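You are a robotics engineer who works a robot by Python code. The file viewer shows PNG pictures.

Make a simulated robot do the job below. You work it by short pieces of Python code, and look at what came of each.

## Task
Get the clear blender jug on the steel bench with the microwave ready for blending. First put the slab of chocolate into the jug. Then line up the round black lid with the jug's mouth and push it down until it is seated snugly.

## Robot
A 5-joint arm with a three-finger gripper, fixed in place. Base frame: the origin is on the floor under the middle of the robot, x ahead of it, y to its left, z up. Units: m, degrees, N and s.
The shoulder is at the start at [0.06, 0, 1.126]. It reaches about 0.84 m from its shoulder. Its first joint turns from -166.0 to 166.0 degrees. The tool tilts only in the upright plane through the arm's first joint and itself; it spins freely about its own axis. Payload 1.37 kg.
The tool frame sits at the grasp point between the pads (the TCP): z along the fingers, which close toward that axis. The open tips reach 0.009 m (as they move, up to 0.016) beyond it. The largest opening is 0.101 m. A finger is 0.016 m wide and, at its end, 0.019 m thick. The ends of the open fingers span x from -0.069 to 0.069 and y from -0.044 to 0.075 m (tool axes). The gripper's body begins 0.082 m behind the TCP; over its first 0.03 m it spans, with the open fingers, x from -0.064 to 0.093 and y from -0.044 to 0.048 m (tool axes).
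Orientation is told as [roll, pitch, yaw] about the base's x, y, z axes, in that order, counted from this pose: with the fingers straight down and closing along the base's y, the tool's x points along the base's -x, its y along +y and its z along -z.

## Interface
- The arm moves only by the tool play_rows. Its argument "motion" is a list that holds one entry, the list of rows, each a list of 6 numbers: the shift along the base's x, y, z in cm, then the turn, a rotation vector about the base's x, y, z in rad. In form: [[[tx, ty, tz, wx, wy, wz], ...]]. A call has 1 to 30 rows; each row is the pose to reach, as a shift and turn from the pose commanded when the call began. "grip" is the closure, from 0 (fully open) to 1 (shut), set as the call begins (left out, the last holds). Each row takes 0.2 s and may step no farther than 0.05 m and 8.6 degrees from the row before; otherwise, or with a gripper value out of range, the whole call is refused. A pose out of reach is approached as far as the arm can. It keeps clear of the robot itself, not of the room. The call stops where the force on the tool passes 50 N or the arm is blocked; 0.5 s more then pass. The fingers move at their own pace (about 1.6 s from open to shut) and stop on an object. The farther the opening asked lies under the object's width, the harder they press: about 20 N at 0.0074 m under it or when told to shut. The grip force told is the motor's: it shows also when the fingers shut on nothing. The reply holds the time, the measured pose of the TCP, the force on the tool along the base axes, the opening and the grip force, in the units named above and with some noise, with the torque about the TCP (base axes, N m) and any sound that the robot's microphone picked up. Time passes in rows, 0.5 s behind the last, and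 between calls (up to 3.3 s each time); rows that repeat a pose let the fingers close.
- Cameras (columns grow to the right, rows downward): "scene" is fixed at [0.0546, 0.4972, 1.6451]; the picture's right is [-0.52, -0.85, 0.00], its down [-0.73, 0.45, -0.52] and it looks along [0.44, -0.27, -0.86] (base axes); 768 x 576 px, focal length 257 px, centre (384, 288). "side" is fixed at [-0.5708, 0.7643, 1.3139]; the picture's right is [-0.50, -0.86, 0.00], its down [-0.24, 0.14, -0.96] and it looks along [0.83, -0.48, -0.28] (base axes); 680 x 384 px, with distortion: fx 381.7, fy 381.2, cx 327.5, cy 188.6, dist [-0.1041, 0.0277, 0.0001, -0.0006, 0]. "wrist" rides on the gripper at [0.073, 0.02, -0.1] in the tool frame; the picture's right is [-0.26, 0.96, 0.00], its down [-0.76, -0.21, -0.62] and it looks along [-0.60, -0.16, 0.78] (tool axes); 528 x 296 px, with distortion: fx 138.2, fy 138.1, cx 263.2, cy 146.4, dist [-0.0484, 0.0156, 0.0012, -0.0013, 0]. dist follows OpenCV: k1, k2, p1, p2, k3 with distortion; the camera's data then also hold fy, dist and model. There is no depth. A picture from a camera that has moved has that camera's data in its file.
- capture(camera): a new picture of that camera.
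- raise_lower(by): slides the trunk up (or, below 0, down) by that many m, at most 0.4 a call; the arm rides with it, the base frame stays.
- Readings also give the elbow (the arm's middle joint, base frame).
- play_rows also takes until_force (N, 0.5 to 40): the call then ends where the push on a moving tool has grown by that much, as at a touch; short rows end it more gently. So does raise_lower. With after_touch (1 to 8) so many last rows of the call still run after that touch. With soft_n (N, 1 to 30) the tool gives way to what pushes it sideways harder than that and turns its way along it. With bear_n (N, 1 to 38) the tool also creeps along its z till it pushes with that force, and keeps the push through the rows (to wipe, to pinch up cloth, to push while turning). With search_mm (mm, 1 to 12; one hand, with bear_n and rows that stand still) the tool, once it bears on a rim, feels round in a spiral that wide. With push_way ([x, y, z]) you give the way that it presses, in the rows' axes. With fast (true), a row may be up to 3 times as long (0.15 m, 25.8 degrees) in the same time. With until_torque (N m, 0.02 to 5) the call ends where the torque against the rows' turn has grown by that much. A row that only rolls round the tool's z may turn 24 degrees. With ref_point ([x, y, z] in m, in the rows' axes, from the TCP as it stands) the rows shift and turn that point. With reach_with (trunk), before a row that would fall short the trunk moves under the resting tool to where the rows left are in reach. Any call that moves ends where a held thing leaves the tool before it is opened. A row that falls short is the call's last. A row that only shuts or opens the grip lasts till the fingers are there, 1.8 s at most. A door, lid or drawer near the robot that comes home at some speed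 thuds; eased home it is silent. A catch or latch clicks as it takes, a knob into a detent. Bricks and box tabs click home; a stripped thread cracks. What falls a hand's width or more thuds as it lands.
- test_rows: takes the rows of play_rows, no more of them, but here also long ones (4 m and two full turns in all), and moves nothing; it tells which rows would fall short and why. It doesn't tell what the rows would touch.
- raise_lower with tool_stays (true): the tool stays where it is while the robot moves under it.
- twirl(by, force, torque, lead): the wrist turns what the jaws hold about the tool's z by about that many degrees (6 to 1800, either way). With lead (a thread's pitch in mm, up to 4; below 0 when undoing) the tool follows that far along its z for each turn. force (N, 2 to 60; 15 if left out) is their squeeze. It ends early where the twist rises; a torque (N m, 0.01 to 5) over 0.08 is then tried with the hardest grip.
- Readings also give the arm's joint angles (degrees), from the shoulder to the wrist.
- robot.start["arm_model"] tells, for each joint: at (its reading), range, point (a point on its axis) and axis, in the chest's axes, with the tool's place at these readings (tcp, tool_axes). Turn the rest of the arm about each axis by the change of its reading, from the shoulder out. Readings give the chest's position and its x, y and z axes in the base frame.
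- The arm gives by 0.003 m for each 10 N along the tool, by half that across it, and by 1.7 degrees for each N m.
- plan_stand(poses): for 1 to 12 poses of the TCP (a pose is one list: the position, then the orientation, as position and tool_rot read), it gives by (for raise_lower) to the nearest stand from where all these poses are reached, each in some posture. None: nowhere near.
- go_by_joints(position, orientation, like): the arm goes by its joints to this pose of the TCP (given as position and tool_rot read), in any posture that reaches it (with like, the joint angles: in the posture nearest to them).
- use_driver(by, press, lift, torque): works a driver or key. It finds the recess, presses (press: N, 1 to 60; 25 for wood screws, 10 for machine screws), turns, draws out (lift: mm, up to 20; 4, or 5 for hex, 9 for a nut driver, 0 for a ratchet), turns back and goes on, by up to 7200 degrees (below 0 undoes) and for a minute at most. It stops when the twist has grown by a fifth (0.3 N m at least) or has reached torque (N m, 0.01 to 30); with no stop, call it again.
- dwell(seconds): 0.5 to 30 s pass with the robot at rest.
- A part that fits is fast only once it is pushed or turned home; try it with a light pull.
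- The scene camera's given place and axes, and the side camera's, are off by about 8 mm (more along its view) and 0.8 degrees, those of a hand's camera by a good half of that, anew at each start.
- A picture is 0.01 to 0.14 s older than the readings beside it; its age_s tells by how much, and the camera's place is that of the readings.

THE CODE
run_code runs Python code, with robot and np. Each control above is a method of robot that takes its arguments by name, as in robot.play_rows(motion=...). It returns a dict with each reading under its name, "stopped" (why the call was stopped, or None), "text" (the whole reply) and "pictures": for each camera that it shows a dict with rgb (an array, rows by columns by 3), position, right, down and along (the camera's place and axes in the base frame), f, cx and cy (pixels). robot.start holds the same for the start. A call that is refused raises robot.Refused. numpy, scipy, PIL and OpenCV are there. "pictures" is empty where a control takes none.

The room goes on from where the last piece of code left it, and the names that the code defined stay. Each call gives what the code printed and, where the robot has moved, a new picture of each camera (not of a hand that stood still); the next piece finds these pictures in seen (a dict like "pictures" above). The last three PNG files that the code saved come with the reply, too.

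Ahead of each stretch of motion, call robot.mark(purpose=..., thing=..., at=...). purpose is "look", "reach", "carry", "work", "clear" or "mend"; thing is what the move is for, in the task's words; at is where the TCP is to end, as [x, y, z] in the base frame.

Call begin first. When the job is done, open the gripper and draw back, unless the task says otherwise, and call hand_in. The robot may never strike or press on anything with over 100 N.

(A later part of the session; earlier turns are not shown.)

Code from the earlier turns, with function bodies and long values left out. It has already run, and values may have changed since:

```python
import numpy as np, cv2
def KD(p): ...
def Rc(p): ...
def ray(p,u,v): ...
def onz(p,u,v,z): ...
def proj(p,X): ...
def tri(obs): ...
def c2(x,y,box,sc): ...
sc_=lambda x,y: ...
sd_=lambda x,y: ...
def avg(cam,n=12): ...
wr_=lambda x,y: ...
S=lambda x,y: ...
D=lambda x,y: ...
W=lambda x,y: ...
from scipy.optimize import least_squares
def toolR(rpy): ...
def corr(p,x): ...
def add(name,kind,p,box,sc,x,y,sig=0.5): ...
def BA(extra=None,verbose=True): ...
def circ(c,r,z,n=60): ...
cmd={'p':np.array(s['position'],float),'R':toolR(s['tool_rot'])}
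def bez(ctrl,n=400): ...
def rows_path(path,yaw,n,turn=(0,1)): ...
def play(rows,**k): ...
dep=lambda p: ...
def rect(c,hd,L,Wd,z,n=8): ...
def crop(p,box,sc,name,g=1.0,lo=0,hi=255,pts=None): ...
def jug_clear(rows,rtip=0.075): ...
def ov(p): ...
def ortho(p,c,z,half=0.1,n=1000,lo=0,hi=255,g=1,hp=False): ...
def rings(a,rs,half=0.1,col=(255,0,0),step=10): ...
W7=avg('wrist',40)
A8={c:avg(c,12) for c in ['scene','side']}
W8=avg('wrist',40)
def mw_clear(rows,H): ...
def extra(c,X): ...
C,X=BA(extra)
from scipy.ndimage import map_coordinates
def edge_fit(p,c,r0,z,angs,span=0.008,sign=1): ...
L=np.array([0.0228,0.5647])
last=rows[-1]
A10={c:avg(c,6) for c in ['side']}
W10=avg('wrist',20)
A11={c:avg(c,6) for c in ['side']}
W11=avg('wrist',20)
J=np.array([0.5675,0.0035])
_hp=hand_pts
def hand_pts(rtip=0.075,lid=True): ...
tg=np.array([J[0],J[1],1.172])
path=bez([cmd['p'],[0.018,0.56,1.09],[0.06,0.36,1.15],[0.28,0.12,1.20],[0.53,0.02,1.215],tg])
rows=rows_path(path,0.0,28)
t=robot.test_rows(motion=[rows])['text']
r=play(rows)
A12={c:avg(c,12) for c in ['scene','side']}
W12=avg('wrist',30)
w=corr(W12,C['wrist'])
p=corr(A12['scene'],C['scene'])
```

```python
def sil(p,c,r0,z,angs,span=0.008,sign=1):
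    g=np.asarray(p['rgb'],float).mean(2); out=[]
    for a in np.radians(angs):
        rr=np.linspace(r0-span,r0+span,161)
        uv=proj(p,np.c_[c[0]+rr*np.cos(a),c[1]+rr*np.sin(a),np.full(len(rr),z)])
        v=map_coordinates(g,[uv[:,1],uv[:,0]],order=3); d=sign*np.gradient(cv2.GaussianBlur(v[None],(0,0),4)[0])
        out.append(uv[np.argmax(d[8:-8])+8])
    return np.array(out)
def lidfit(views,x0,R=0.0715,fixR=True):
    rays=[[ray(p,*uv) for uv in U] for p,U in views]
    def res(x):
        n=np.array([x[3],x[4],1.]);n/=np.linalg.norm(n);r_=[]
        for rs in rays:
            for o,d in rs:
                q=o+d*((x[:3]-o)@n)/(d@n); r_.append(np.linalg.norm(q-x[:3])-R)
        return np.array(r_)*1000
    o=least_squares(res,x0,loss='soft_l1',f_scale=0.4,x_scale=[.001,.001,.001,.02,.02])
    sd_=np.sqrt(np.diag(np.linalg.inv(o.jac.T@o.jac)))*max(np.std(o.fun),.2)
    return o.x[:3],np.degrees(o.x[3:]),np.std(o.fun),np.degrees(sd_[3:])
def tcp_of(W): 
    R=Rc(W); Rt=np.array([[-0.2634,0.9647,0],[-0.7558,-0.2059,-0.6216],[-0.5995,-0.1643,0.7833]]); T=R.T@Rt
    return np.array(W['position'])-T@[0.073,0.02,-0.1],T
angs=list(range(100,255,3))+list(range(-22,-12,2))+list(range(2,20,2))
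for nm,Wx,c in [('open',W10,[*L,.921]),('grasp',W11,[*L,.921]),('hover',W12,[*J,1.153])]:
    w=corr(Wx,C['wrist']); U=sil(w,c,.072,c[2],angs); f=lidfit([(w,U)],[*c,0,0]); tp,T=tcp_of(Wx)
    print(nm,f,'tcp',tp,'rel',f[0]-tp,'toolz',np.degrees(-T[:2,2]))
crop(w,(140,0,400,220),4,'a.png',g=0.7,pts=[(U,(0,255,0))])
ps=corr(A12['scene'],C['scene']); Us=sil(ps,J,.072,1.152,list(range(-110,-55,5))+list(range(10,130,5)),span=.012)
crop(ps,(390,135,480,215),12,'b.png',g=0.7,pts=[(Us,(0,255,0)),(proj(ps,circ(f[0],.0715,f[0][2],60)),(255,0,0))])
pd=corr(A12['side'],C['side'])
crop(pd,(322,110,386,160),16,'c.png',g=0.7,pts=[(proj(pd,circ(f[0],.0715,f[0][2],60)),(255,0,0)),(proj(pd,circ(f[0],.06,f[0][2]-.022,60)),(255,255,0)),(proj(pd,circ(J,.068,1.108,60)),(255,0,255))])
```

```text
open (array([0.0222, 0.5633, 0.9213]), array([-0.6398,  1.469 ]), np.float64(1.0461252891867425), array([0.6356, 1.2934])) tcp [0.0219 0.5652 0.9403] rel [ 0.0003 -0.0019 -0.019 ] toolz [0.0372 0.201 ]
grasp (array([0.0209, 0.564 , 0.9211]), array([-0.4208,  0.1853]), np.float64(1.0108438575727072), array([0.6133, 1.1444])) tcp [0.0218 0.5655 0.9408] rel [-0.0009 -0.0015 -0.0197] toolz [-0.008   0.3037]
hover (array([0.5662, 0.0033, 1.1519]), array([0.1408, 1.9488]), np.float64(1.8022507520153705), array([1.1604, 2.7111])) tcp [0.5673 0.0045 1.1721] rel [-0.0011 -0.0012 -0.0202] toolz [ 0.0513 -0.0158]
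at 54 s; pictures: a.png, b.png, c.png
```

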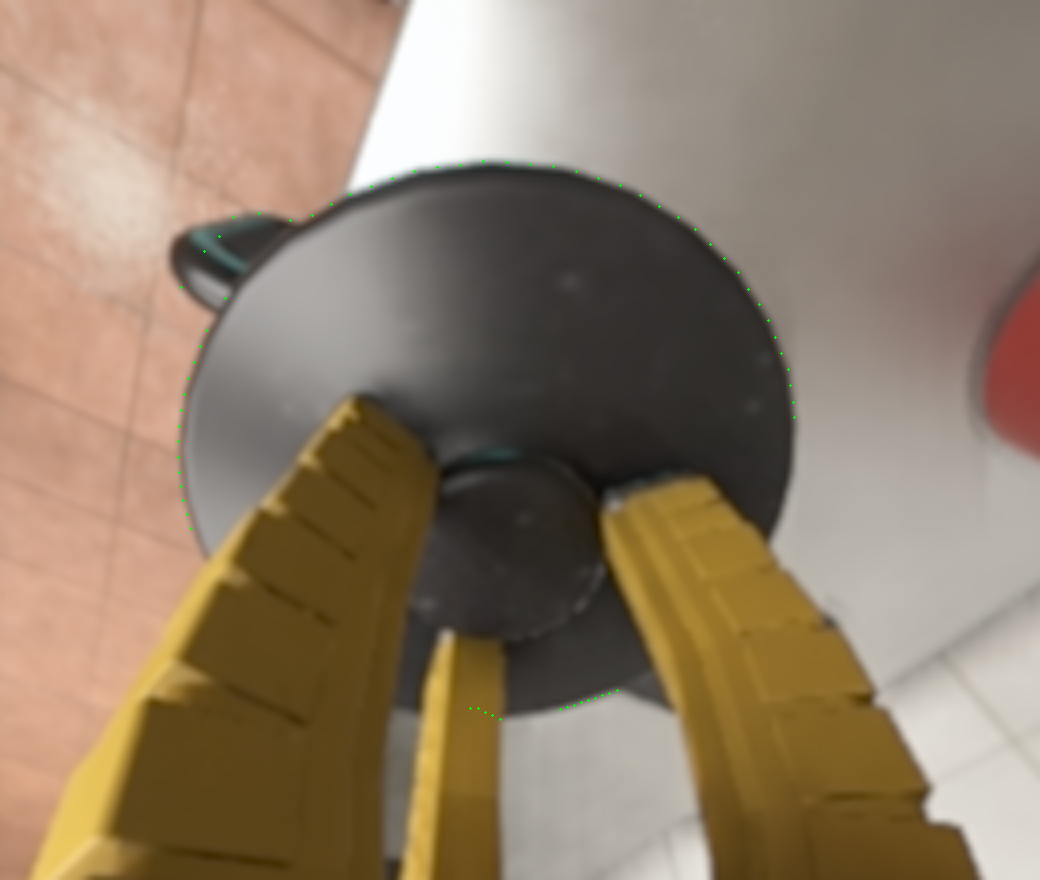

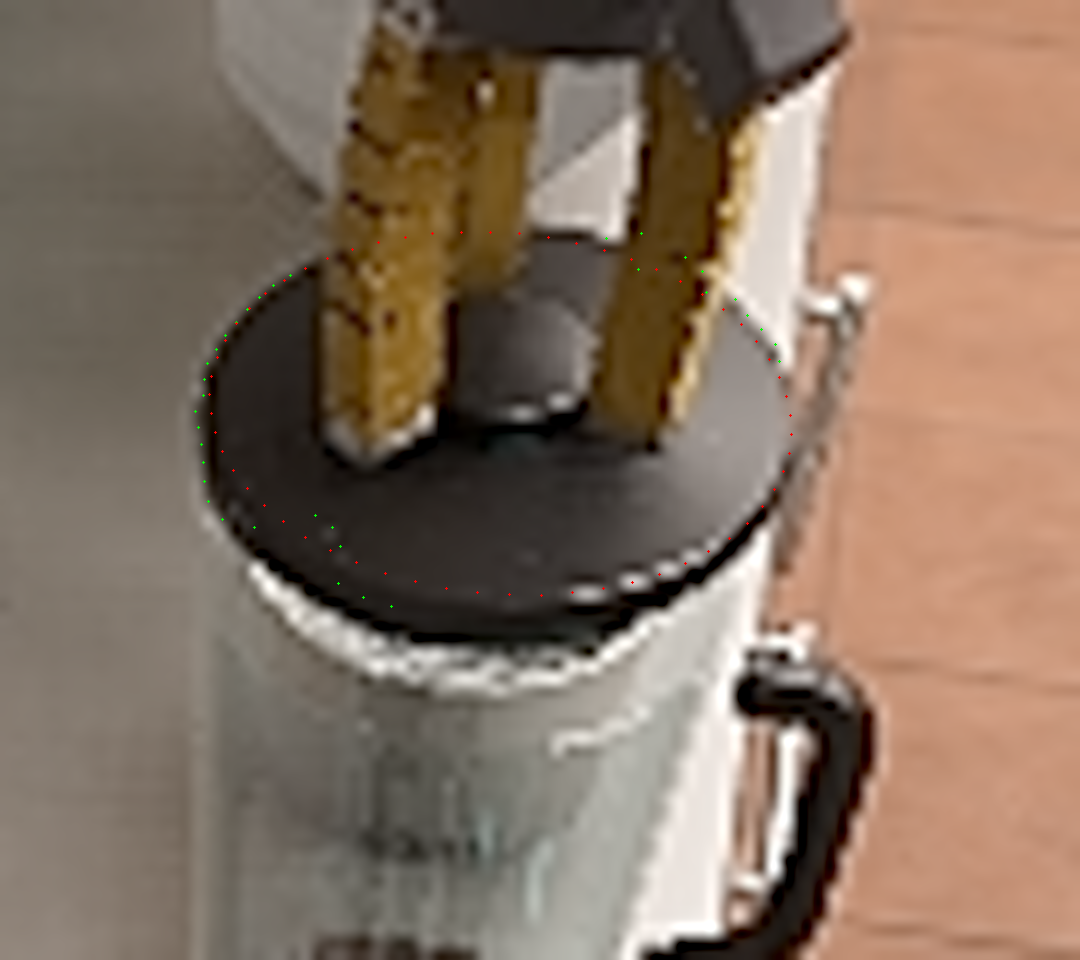

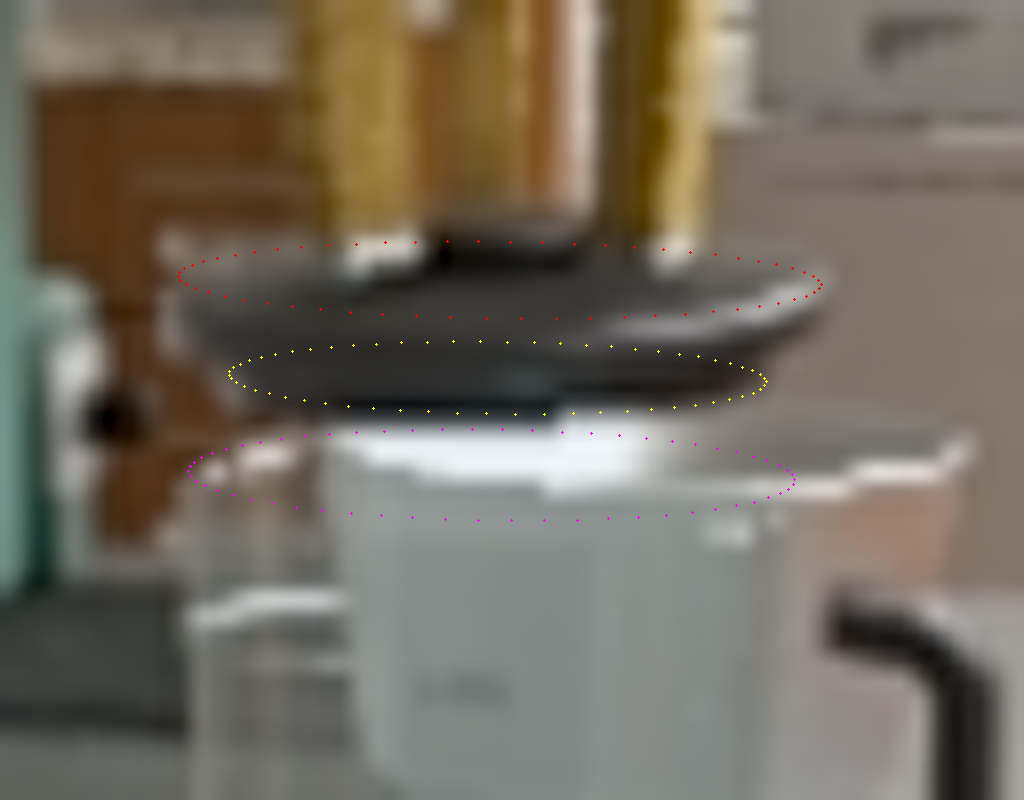

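```python
def hpimg(W,k=12,s_=2.5):
    gr=np.asarray(W['rgb'],np.float32).mean(2); q=dict(W); q['rgb']=np.repeat((128+k*(gr-cv2.GaussianBlur(gr,(0,0),s_)))[...,None],3,2); return q
w7=corr(W7,C['wrist']); w8=corr(W8,C['wrist'])
crop(hpimg(w7),(320,50,450,240),6,'a.png',pts=[(proj(w7,circ(J,.068,1.108,120)),(255,0,0)),(proj(w7,circ(J,.065,1.108,120)),(0,255,0))])
crop(hpimg(w7),(80,50,220,240),6,'b.png',pts=[(proj(w7,circ(J,.068,1.108,120)),(255,0,0)),(proj(w7,circ(J,.065,1.108,120)),(0,255,0))])
crop(hpimg(w8),(190,35,340,175),7,'c.png',pts=[(proj(w8,circ(J,.068,1.108,60)),(255,0,0)),(proj(w8,circ(J,.065,1.108,60)),(0,255,0)),(proj(w8,circ(J,.05,.929,40)),(255,255,0))])
```

```text
at 54 s; pictures: a.png, b.png, c.png
```

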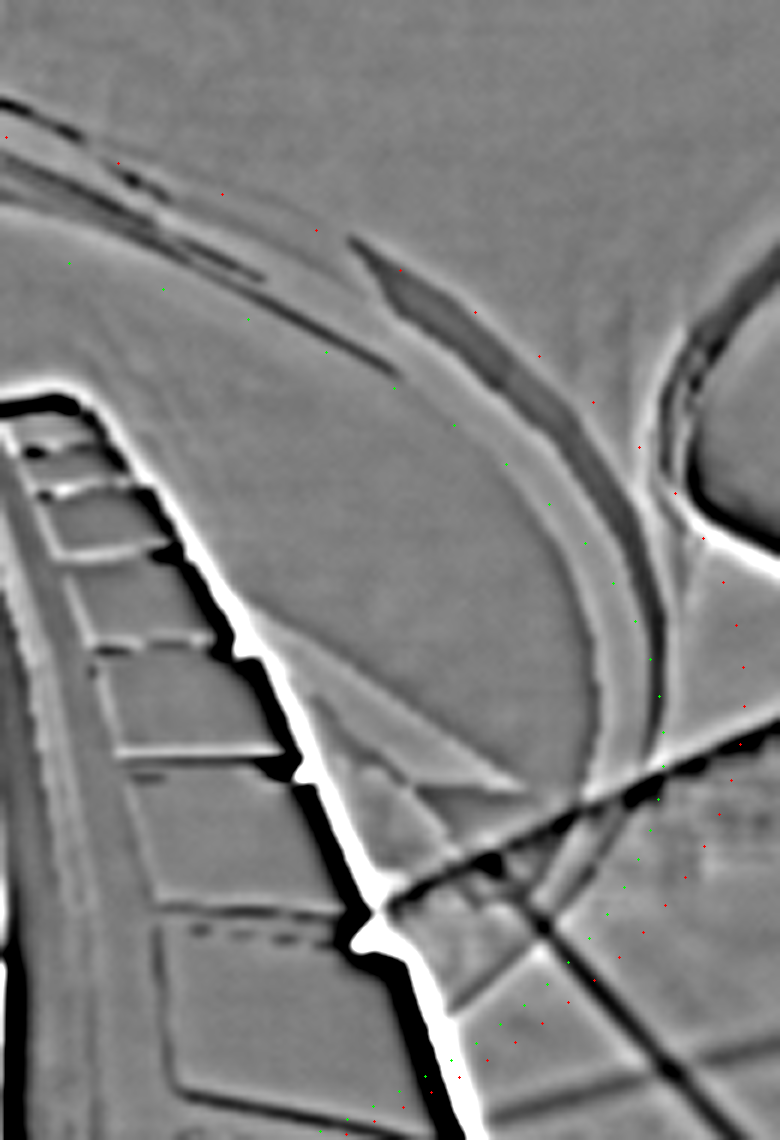

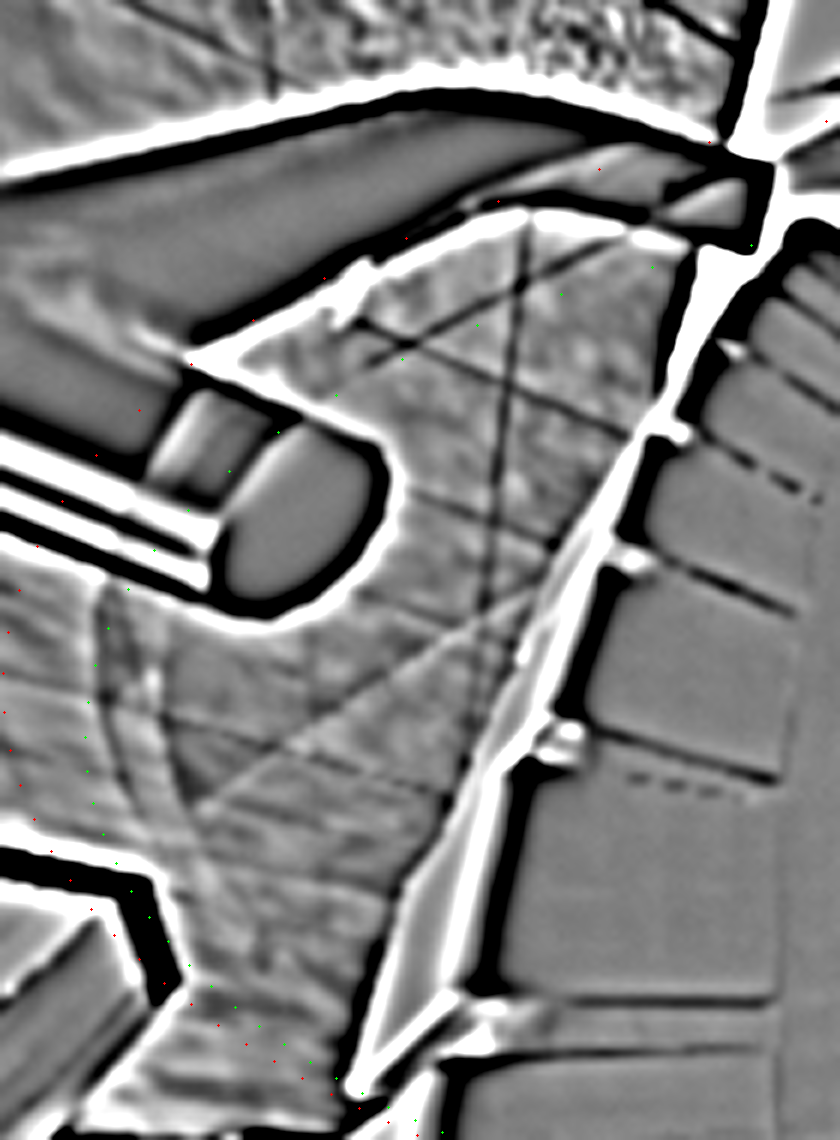

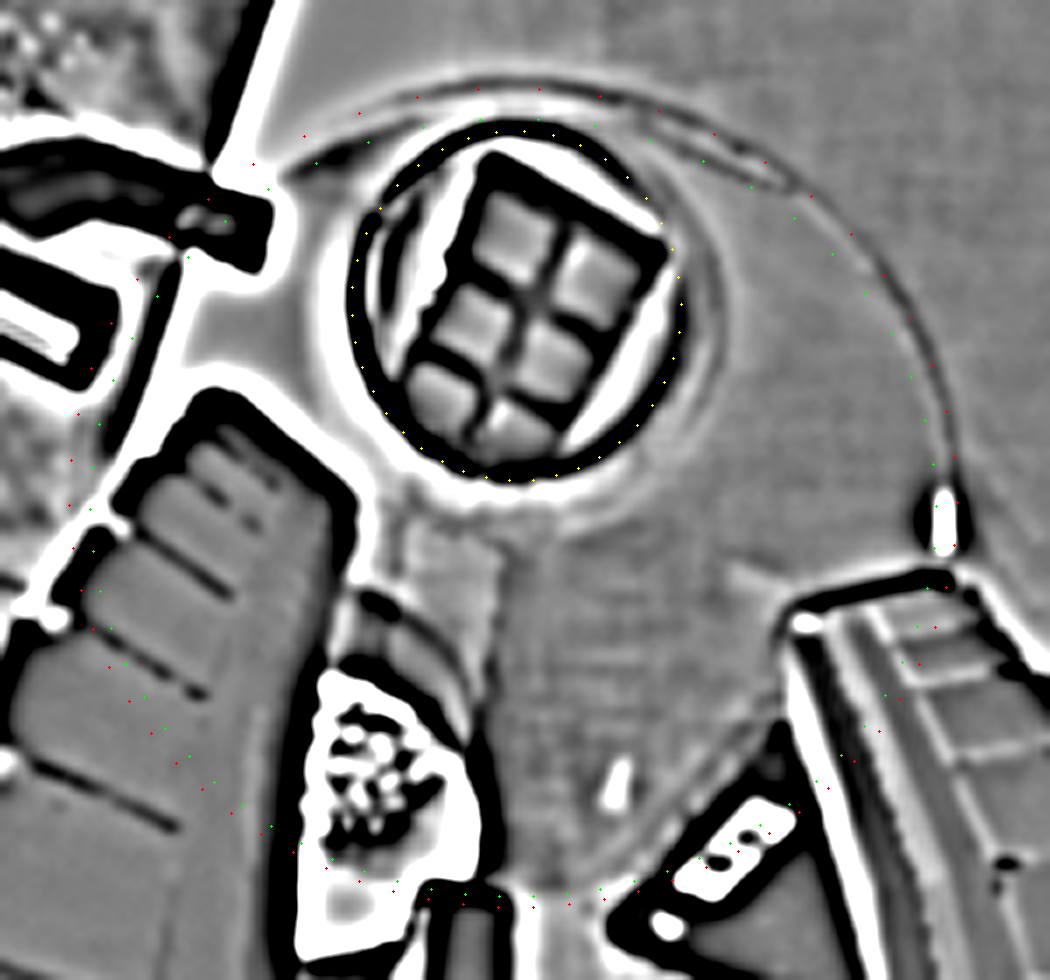

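```python
pts7=[c2(x,y,(320,50),6) for x,y in [(350,235),(450,295),(570,405),(635,505),(666,620),(665,720),(625,835),(560,915),(455,1012)]]+[c2(x,y,(80,50),6) for x,y in [(95,620),(97,710),(125,800),(185,385),(146,470)]]
pts8=[c2(x,y,(190,35),7) for x,y in [(530,72),(640,92),(790,178),(890,273),(947,390),(960,470),(390,98),(560,895)]]
def rres(x):
    return np.array([np.linalg.norm(onz(p,*uv,x[2])[:2]-x[:2])-x[3] for p,U in [(w7,pts7),(w8,pts8)] for uv in U])*1000
o=least_squares(rres,[*J,1.106,.068],x_scale=.001,loss='soft_l1',f_scale=.5); print(o.x,o.fun.round(1))
ang2=list(range(100,205,3))+list(range(232,255,3))+list(range(0,20,2))
w=corr(W12,C['wrist']); U=sil(w,J,.072,1.152,ang2); print(lidfit([(w,U)],[*J,1.152,0,0]),tcp_of(W12)[0],tcp_of(W8)[0],tcp_of(W7)[0],cmd['p'])
w=corr(W11,C['wrist']); U=sil(w,L,.072,.921,ang2); print(lidfit([(w,U)],[*L,.921,0,0]))
print('base ring in scene',edge_fit(corr(A12['scene'],C['scene']),J,.05,.901,range(80,215,5),span=.012)[:2])
d=np.abs(A12['scene']['rgb']-A8['scene']['rgb'])[195:245,400:470].mean(); print('jug picture change',d)
```

```text
[0.5684 0.0038 1.1034 0.0693] [-0.4 -0.3 -0.3 -0.3 -0.4 -0.2  0.1 -0.2  0.4 -0.1 -0.   0.1  0.4 -0.2
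  1.   0.6 -0.6  0.2  0.6  0.7  0.  -0.2]
(array([0.5662, 0.0036, 1.1519]), array([-0.0583,  2.9942]), np.float64(1.3117230803227589), array([0.766 , 2.1952])) [0.5673 0.0045 1.1721] [0.5672 0.0051 1.1516] [0.5694 0.004  1.0421] [0.5675 0.0035 1.172 ]
(array([0.0209, 0.5641, 0.9211]), array([-0.4729,  0.4292]), np.float64(0.13051104494519744), array([0.127 , 0.2628]))
base ring in scene (array([0.5659, 0.0051, 0.0513]), np.float64(0.0005082779371881692))
jug picture change 1.1713174603174603
at 54 s; pictures: none, as the robot has not moved
```

```python
w=corr(W12,C['wrist']); ang3=list(range(98,198,3))+list(range(236,258,2))+list(range(2,18,2)); U=sil(w,J,.072,1.152,ang3,span=.006)
f=lidfit([(w,U)],[*J,1.152,0,0]); print(f)
n=np.r_[np.radians(f[1]),1]; rr=[]
for uv in U:
    o_,d_=ray(w,*uv); q=o_+d_*((f[0]-o_)@n)/(d_@n); rr.append(np.linalg.norm(q-f[0])-.0715)
rr=np.array(rr)*1000; print(rr.round(1)); print(lidfit([(w,U[np.abs(rr)<.6])],[*J,1.152,0,0]))
```

```text
(array([0.5664, 0.004 , 1.1519]), array([-0.0546,  3.7229]), np.float64(0.7178382186948469), array([0.3796, 1.087 ]))
[-0.  -0.1 -0.1  0.1 -0.  -0.1  0.1  0.  -0.1 -0.1  0.1 -0.  -0.   0.2
  0.   0.   0.2  0.1 -0.1  0.1 -0.  -0.1  0.   0.1 -0.2 -0.1 -0.  -0.2
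 -0.1 -0.1 -0.2 -0.1  2.1  4.8 -0.  -0.  -0.1 -0.   0.   0.   0.1 -0.1
 -0.2  0.1  0.1  0.1  0.1 -0.1 -0.2 -0.1 -0.   0.1  0.1]
(array([0.5665, 0.0041, 1.1518]), array([-0.0472,  4.0833]), np.float64(0.09084668882173451), array([0.1038, 0.2988]))
at 54 s; pictures: none, as the robot has not moved
```

```python
robot.mark(purpose='carry',thing='round black lid',at=[0.569,0.004,1.137])
tg=cmd['p']+[0.0015,0.0003,0]; tg[2]=1.152
rows=rows_path(bez([cmd['p'],[tg[0],tg[1],1.165],tg]),0.0,4)
last=rows[-1]
rows+=[[last[0],last[1],last[2]-0.2*i,*last[3:]] for i in range(1,13)]
r=play(rows,until_force=3)
def look_lid(tag=''):
    A={c:avg(c,10) for c in ['scene','side']}; Wx=avg('wrist',16)
    w=corr(Wx,C['wrist']); tp=tcp_of(Wx)[0]; z=tp[2]-0.020
    U=sil(w,J,.072,z,ang3,span=.007); f=lidfit([(w,U)],[*J,z,0,0])
    for it in range(2):
        n=np.r_[np.radians(f[1]),1]; rr=[]
        for uv in U:
            o_,d_=ray(w,*uv); q=o_+d_*((f[0]-o_)@n)/(d_@n); rr.append(np.linalg.norm(q-f[0])-.0715)
        f=lidfit([(w,U[np.abs(rr)<.0007])],[*f[0],*np.radians(f[1])])
    print('tcp',tp,'lid',f)
    crop(w,(140,0,400,220),4,'a.png',g=0.7,pts=[(U,(0,255,0))])
    crop(A['side'],(322,110,392,205),11,'b.png',g=0.7)
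    crop(A['scene'],(395,150,475,245),11,'c.png',g=0.7)
    return A,Wx
A13,W13=look_lid()
```

```text
clock: 57.8
position: [0.568, 0.005, 1.14]
tool_rot: [0.0, -0.1, 0.2]
ft_force: [-0.7, 0.3, -1.6]
wrist_torque: [0.0, -0.01, -0.01]
opening: 0.0437
grasp_force: 21.6
joint angles: [-0.4, 39.7, 0.0, 55.5, 0.0, 84.7, 0.3]
elbow: [0.3019, 0.0007, 1.3631]
joints allow a turn about the tool's z of: [170.0, -170.0]
trunk travel left (down, up): [-0.525, 0.065]
chest position: [0.0001, 0.0003, 1.1248]
chest axes: [[1.0, 0.0, -0.0003], [0.0, 1.0, -0.0007], [0.0003, 0.0007, 1.0]]
stopped in row 14: the force on the tool changed by as much as was asked; the commanded pose now lies on the row's line, as far along as the tool got
tcp [0.5695 0.0052 1.1386] lid (array([0.5686, 0.005 , 1.1184]), array([0.0239, 3.3921]), np.float64(0.09378314220357087), array([0.1098, 0.3143]))
at 58 s; pictures: scene, wrist, side, a.png, b.png, c.png
```

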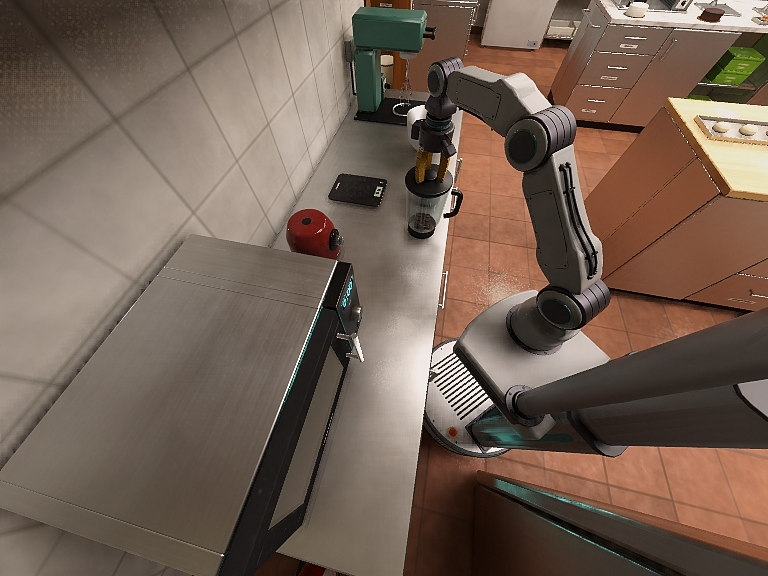

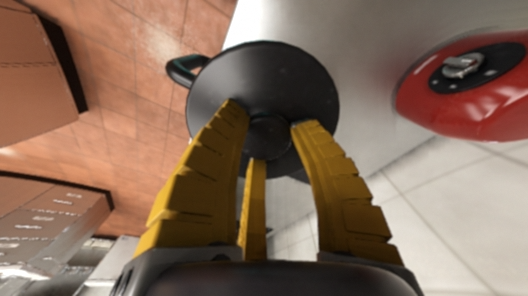

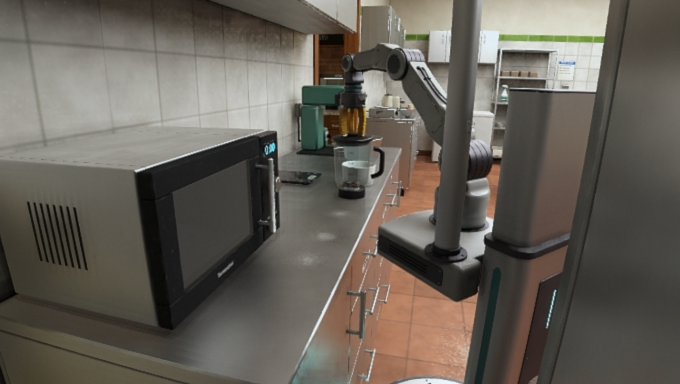

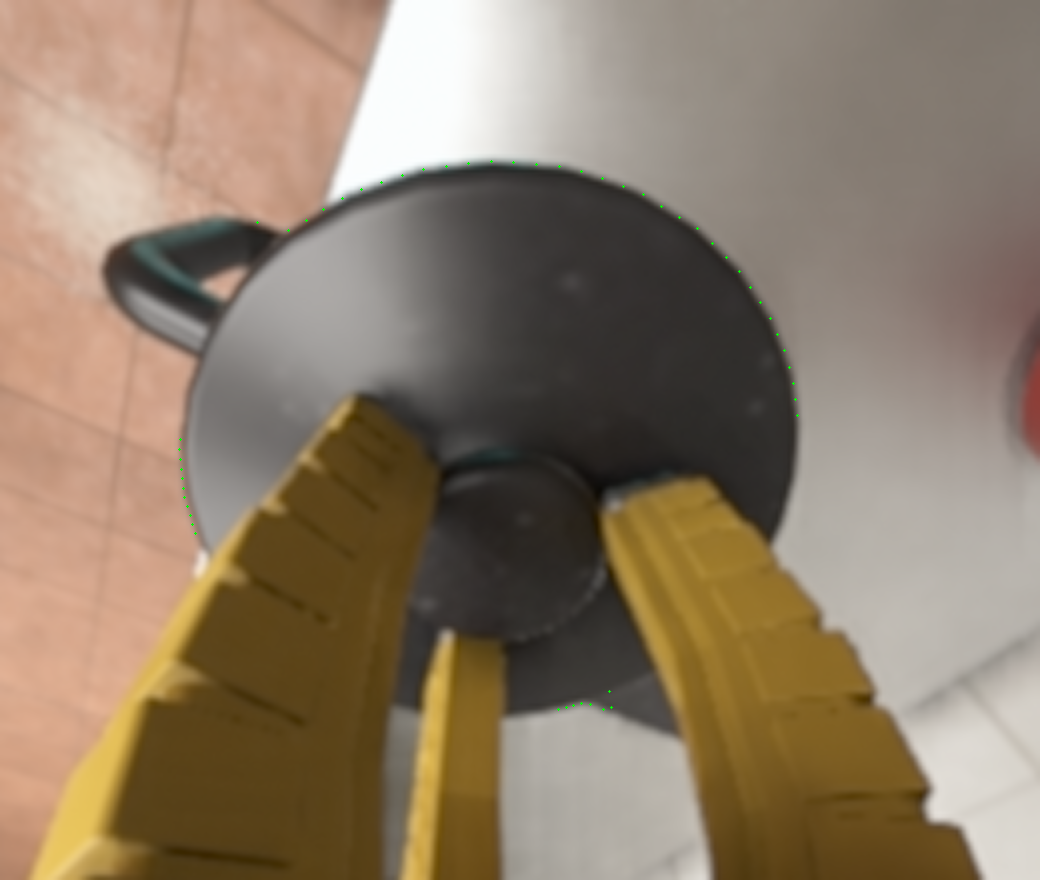

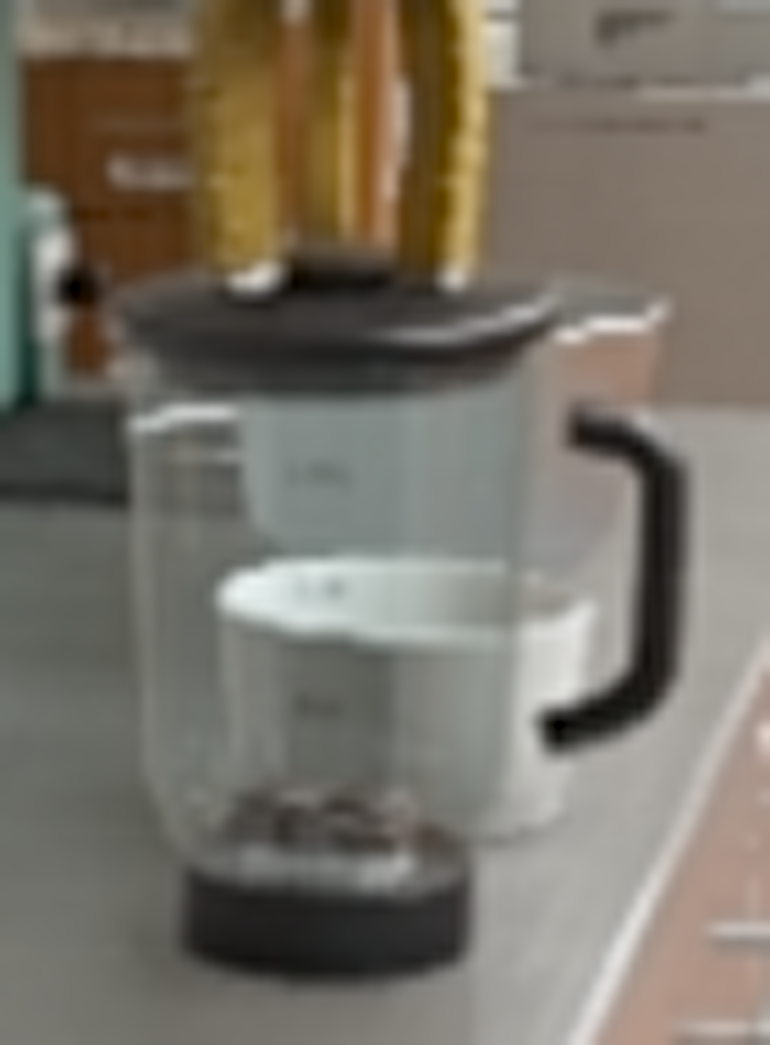

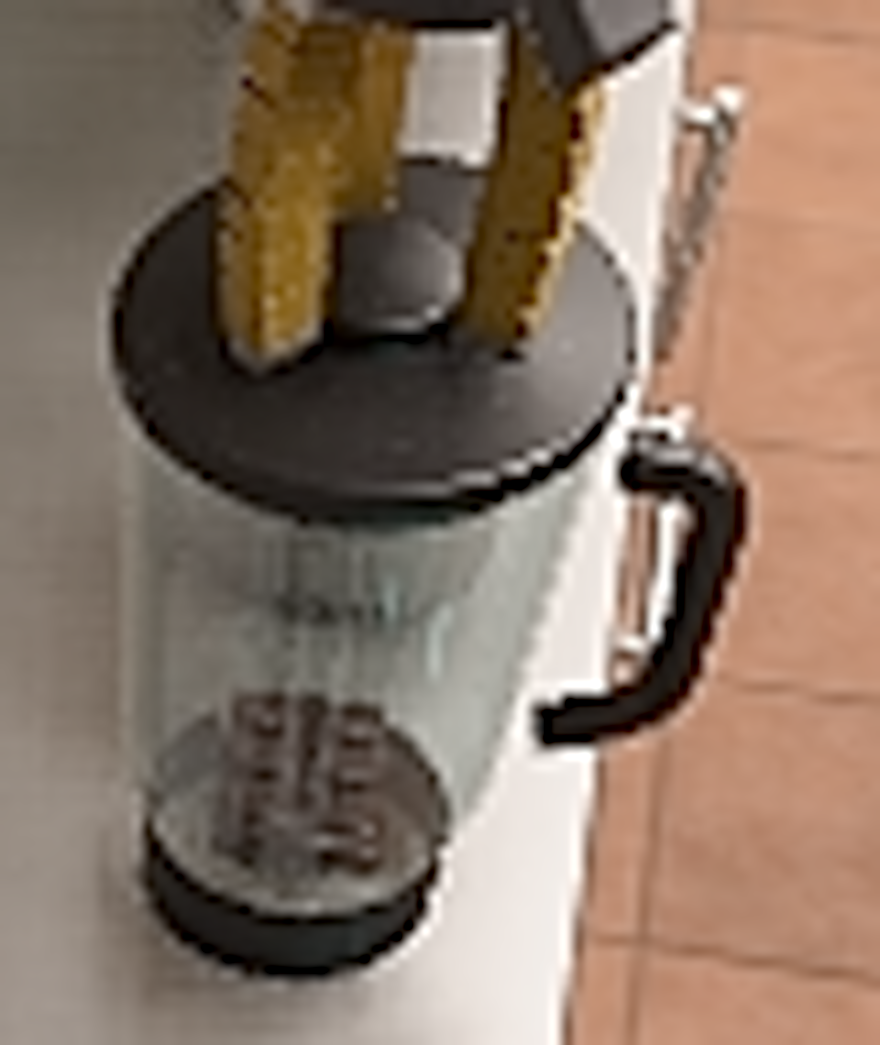

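```python
robot.mark(purpose='work',thing='round black lid',at=[0.569,0.004,1.131])
r=play([[0,0,0,0,0,0]]*12,bear_n=28)
A14,W14=look_lid()
```

```text
clock: 60.3
position: [0.5672, 0.0027, 1.1328]
tool_rot: [0.0, -0.8, 0.2]
ft_force: [1.9, -2.0, 26.5]
mean force: [1.58, -1.9, 21.55]
wrist_torque: [-0.09, 0.15, 0.04]
opening: 0.0474
grasp_force: 19.9
joint angles: [-0.3, 39.2, 0.0, 57.9, 0.0, 82.1, 0.2]
elbow: [0.3004, -0.0011, 1.3645]
joints allow a turn about the tool's z of: [170.0, -170.0]
trunk travel left (down, up): [-0.525, 0.065]
chest position: [-0.0015, 0.0004, 1.1248]
chest axes: [[1.0, 0.0, 0.0013], [0.0, 1.0, -0.0005], [-0.0013, 0.0005, 1.0]]
tcp [0.5681 0.0026 1.1323] lid (array([0.5674, 0.0036, 1.1148]), array([-0.1577,  1.0231]), np.float64(0.11332932059438472), array([0.1155, 0.3413]))
at 60 s; pictures: scene, wrist, side, a.png, b.png, c.png
```

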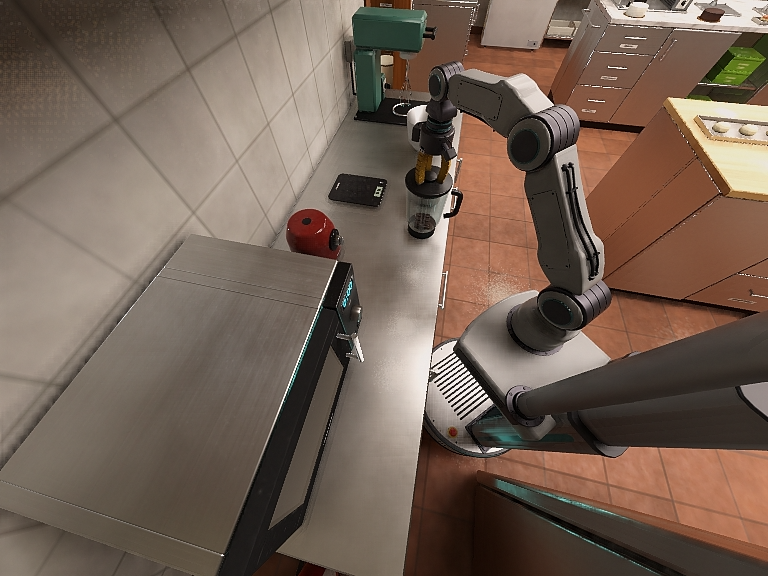

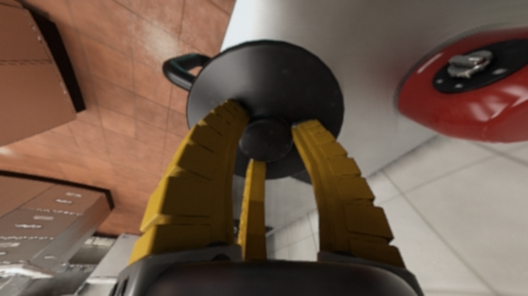

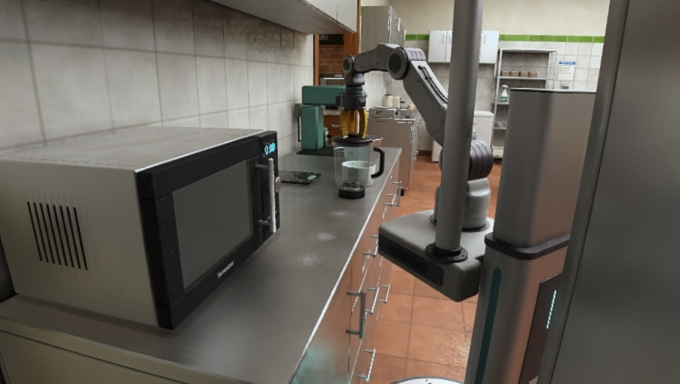

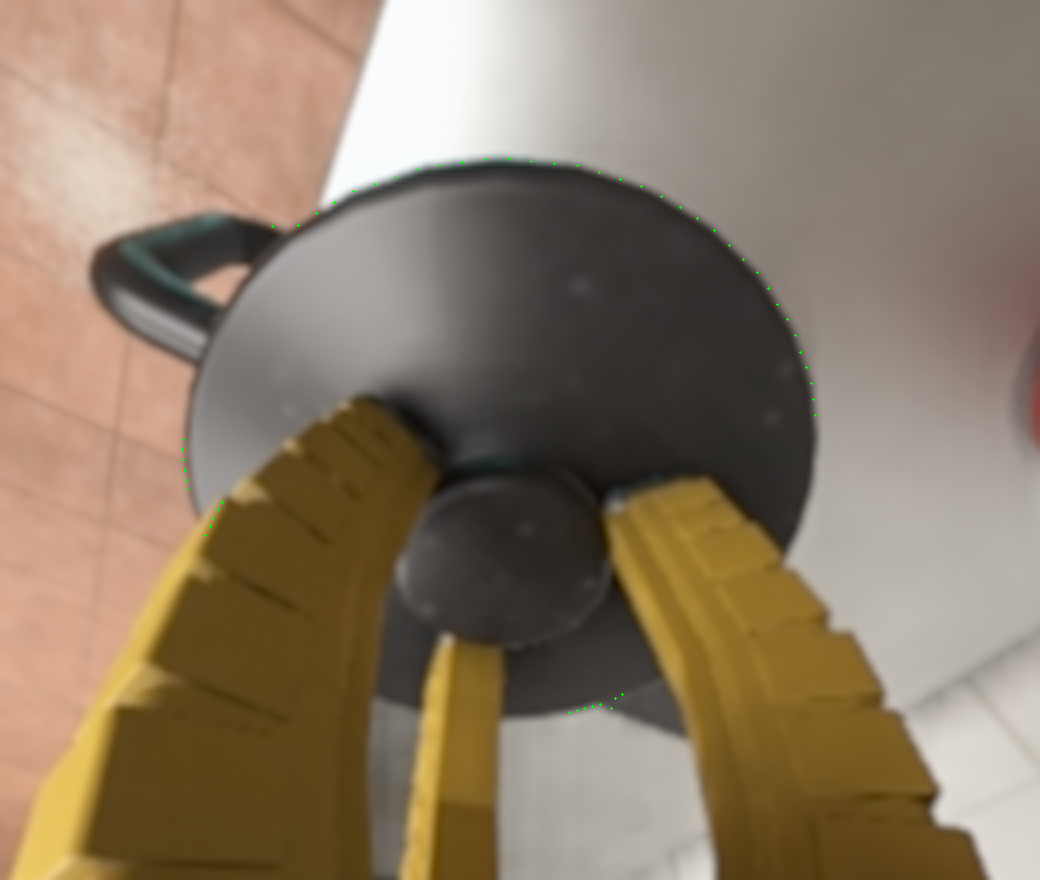

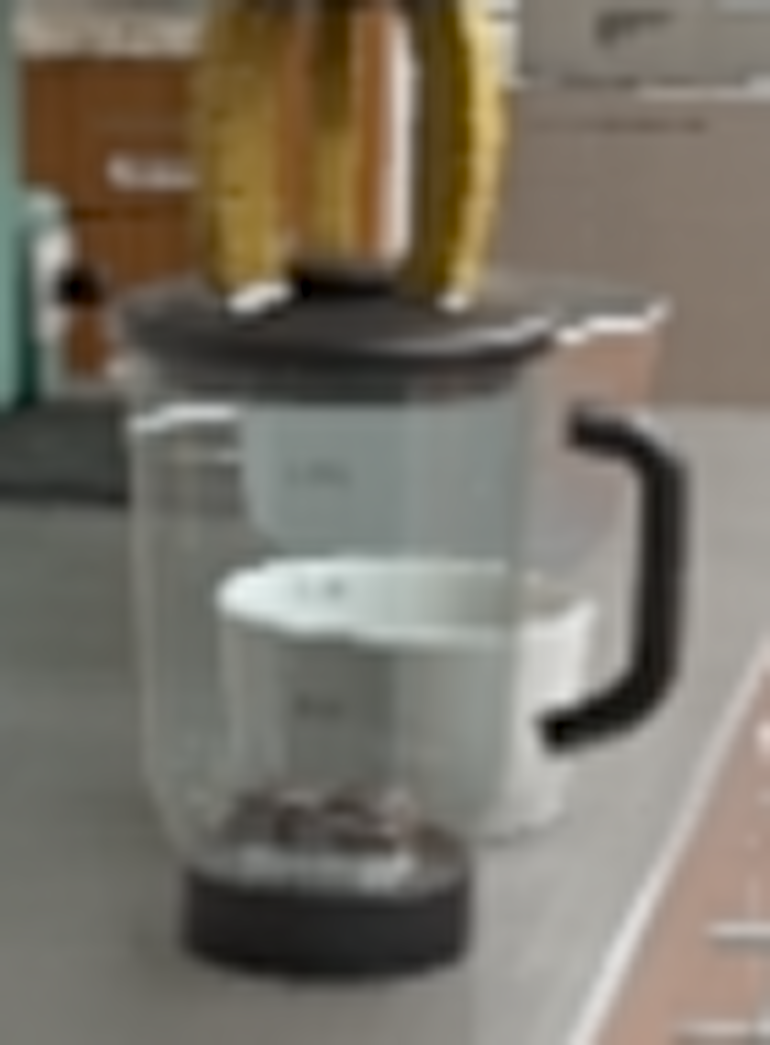

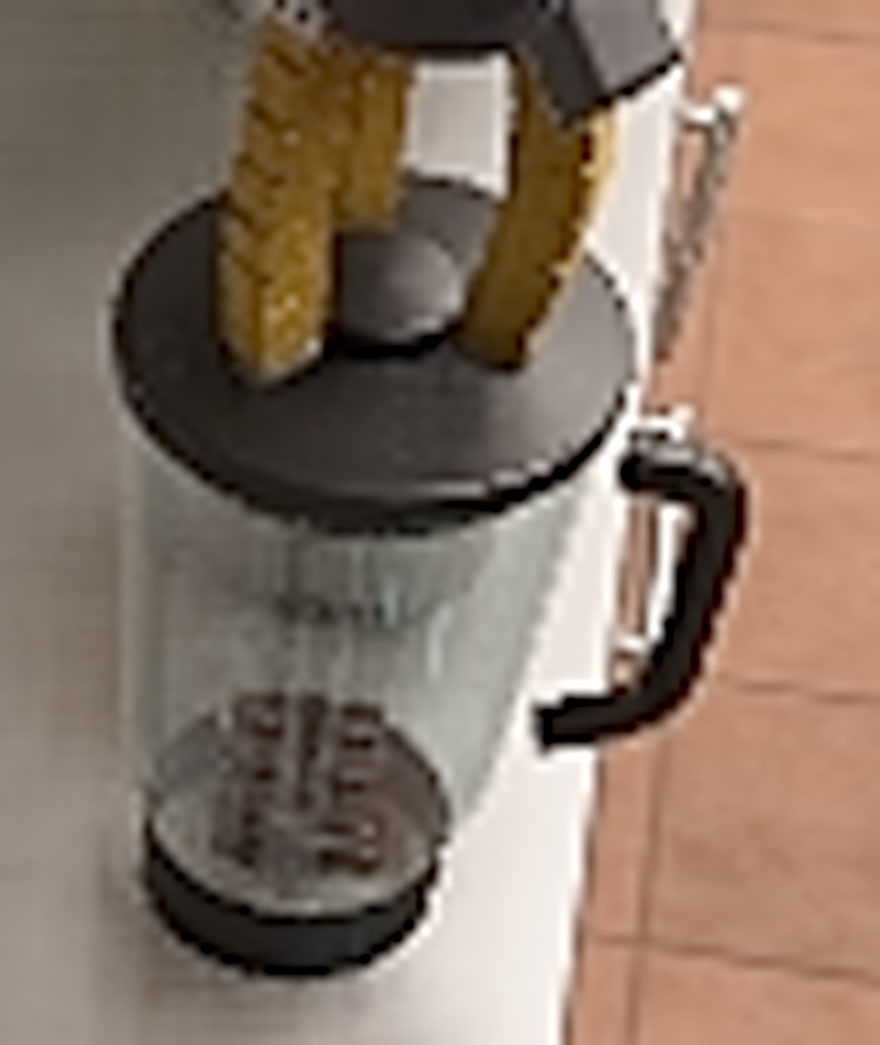

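```python
r=play([[0,0,0,0,0,0]]*8,bear_n=37)
A15,W15=look_lid()
print(np.abs(A15['side']['rgb']-A14['side']['rgb'])[138:150,332:374].mean(),np.abs(A13['side']['rgb']-A14['side']['rgb'])[138:150,332:374].mean())
```

```text
clock: 62.1
position: [0.5671, 0.0027, 1.1325]
tool_rot: [0.0, -1.0, 0.1]
ft_force: [3.2, -1.2, 35.3]
mean force: [2.74, -1.68, 34.85]
wrist_torque: [0.0, 0.21, 0.0]
opening: 0.048
grasp_force: 19.7
joint angles: [-0.3, 39.2, 0.0, 58.2, 0.0, 81.7, 0.2]
elbow: [0.2974, 0.0012, 1.3651]
joints allow a turn about the tool's z of: [170.0, -170.0]
trunk travel left (down, up): [-0.525, 0.065]
chest position: [-0.002, 0.0003, 1.1248]
chest axes: [[1.0, 0.0, 0.0018], [0.0, 1.0, -0.0005], [-0.0018, 0.0005, 1.0]]
tcp [0.5679 0.0036 1.1314] lid (array([0.5672, 0.0046, 1.1143]), array([-0.2067,  1.0135]), np.float64(0.11450753265641707), array([0.1135, 0.3374]))
0.7152116402116403 9.349669312169313
at 62 s; pictures: scene, wrist, side, a.png, b.png, c.png
```

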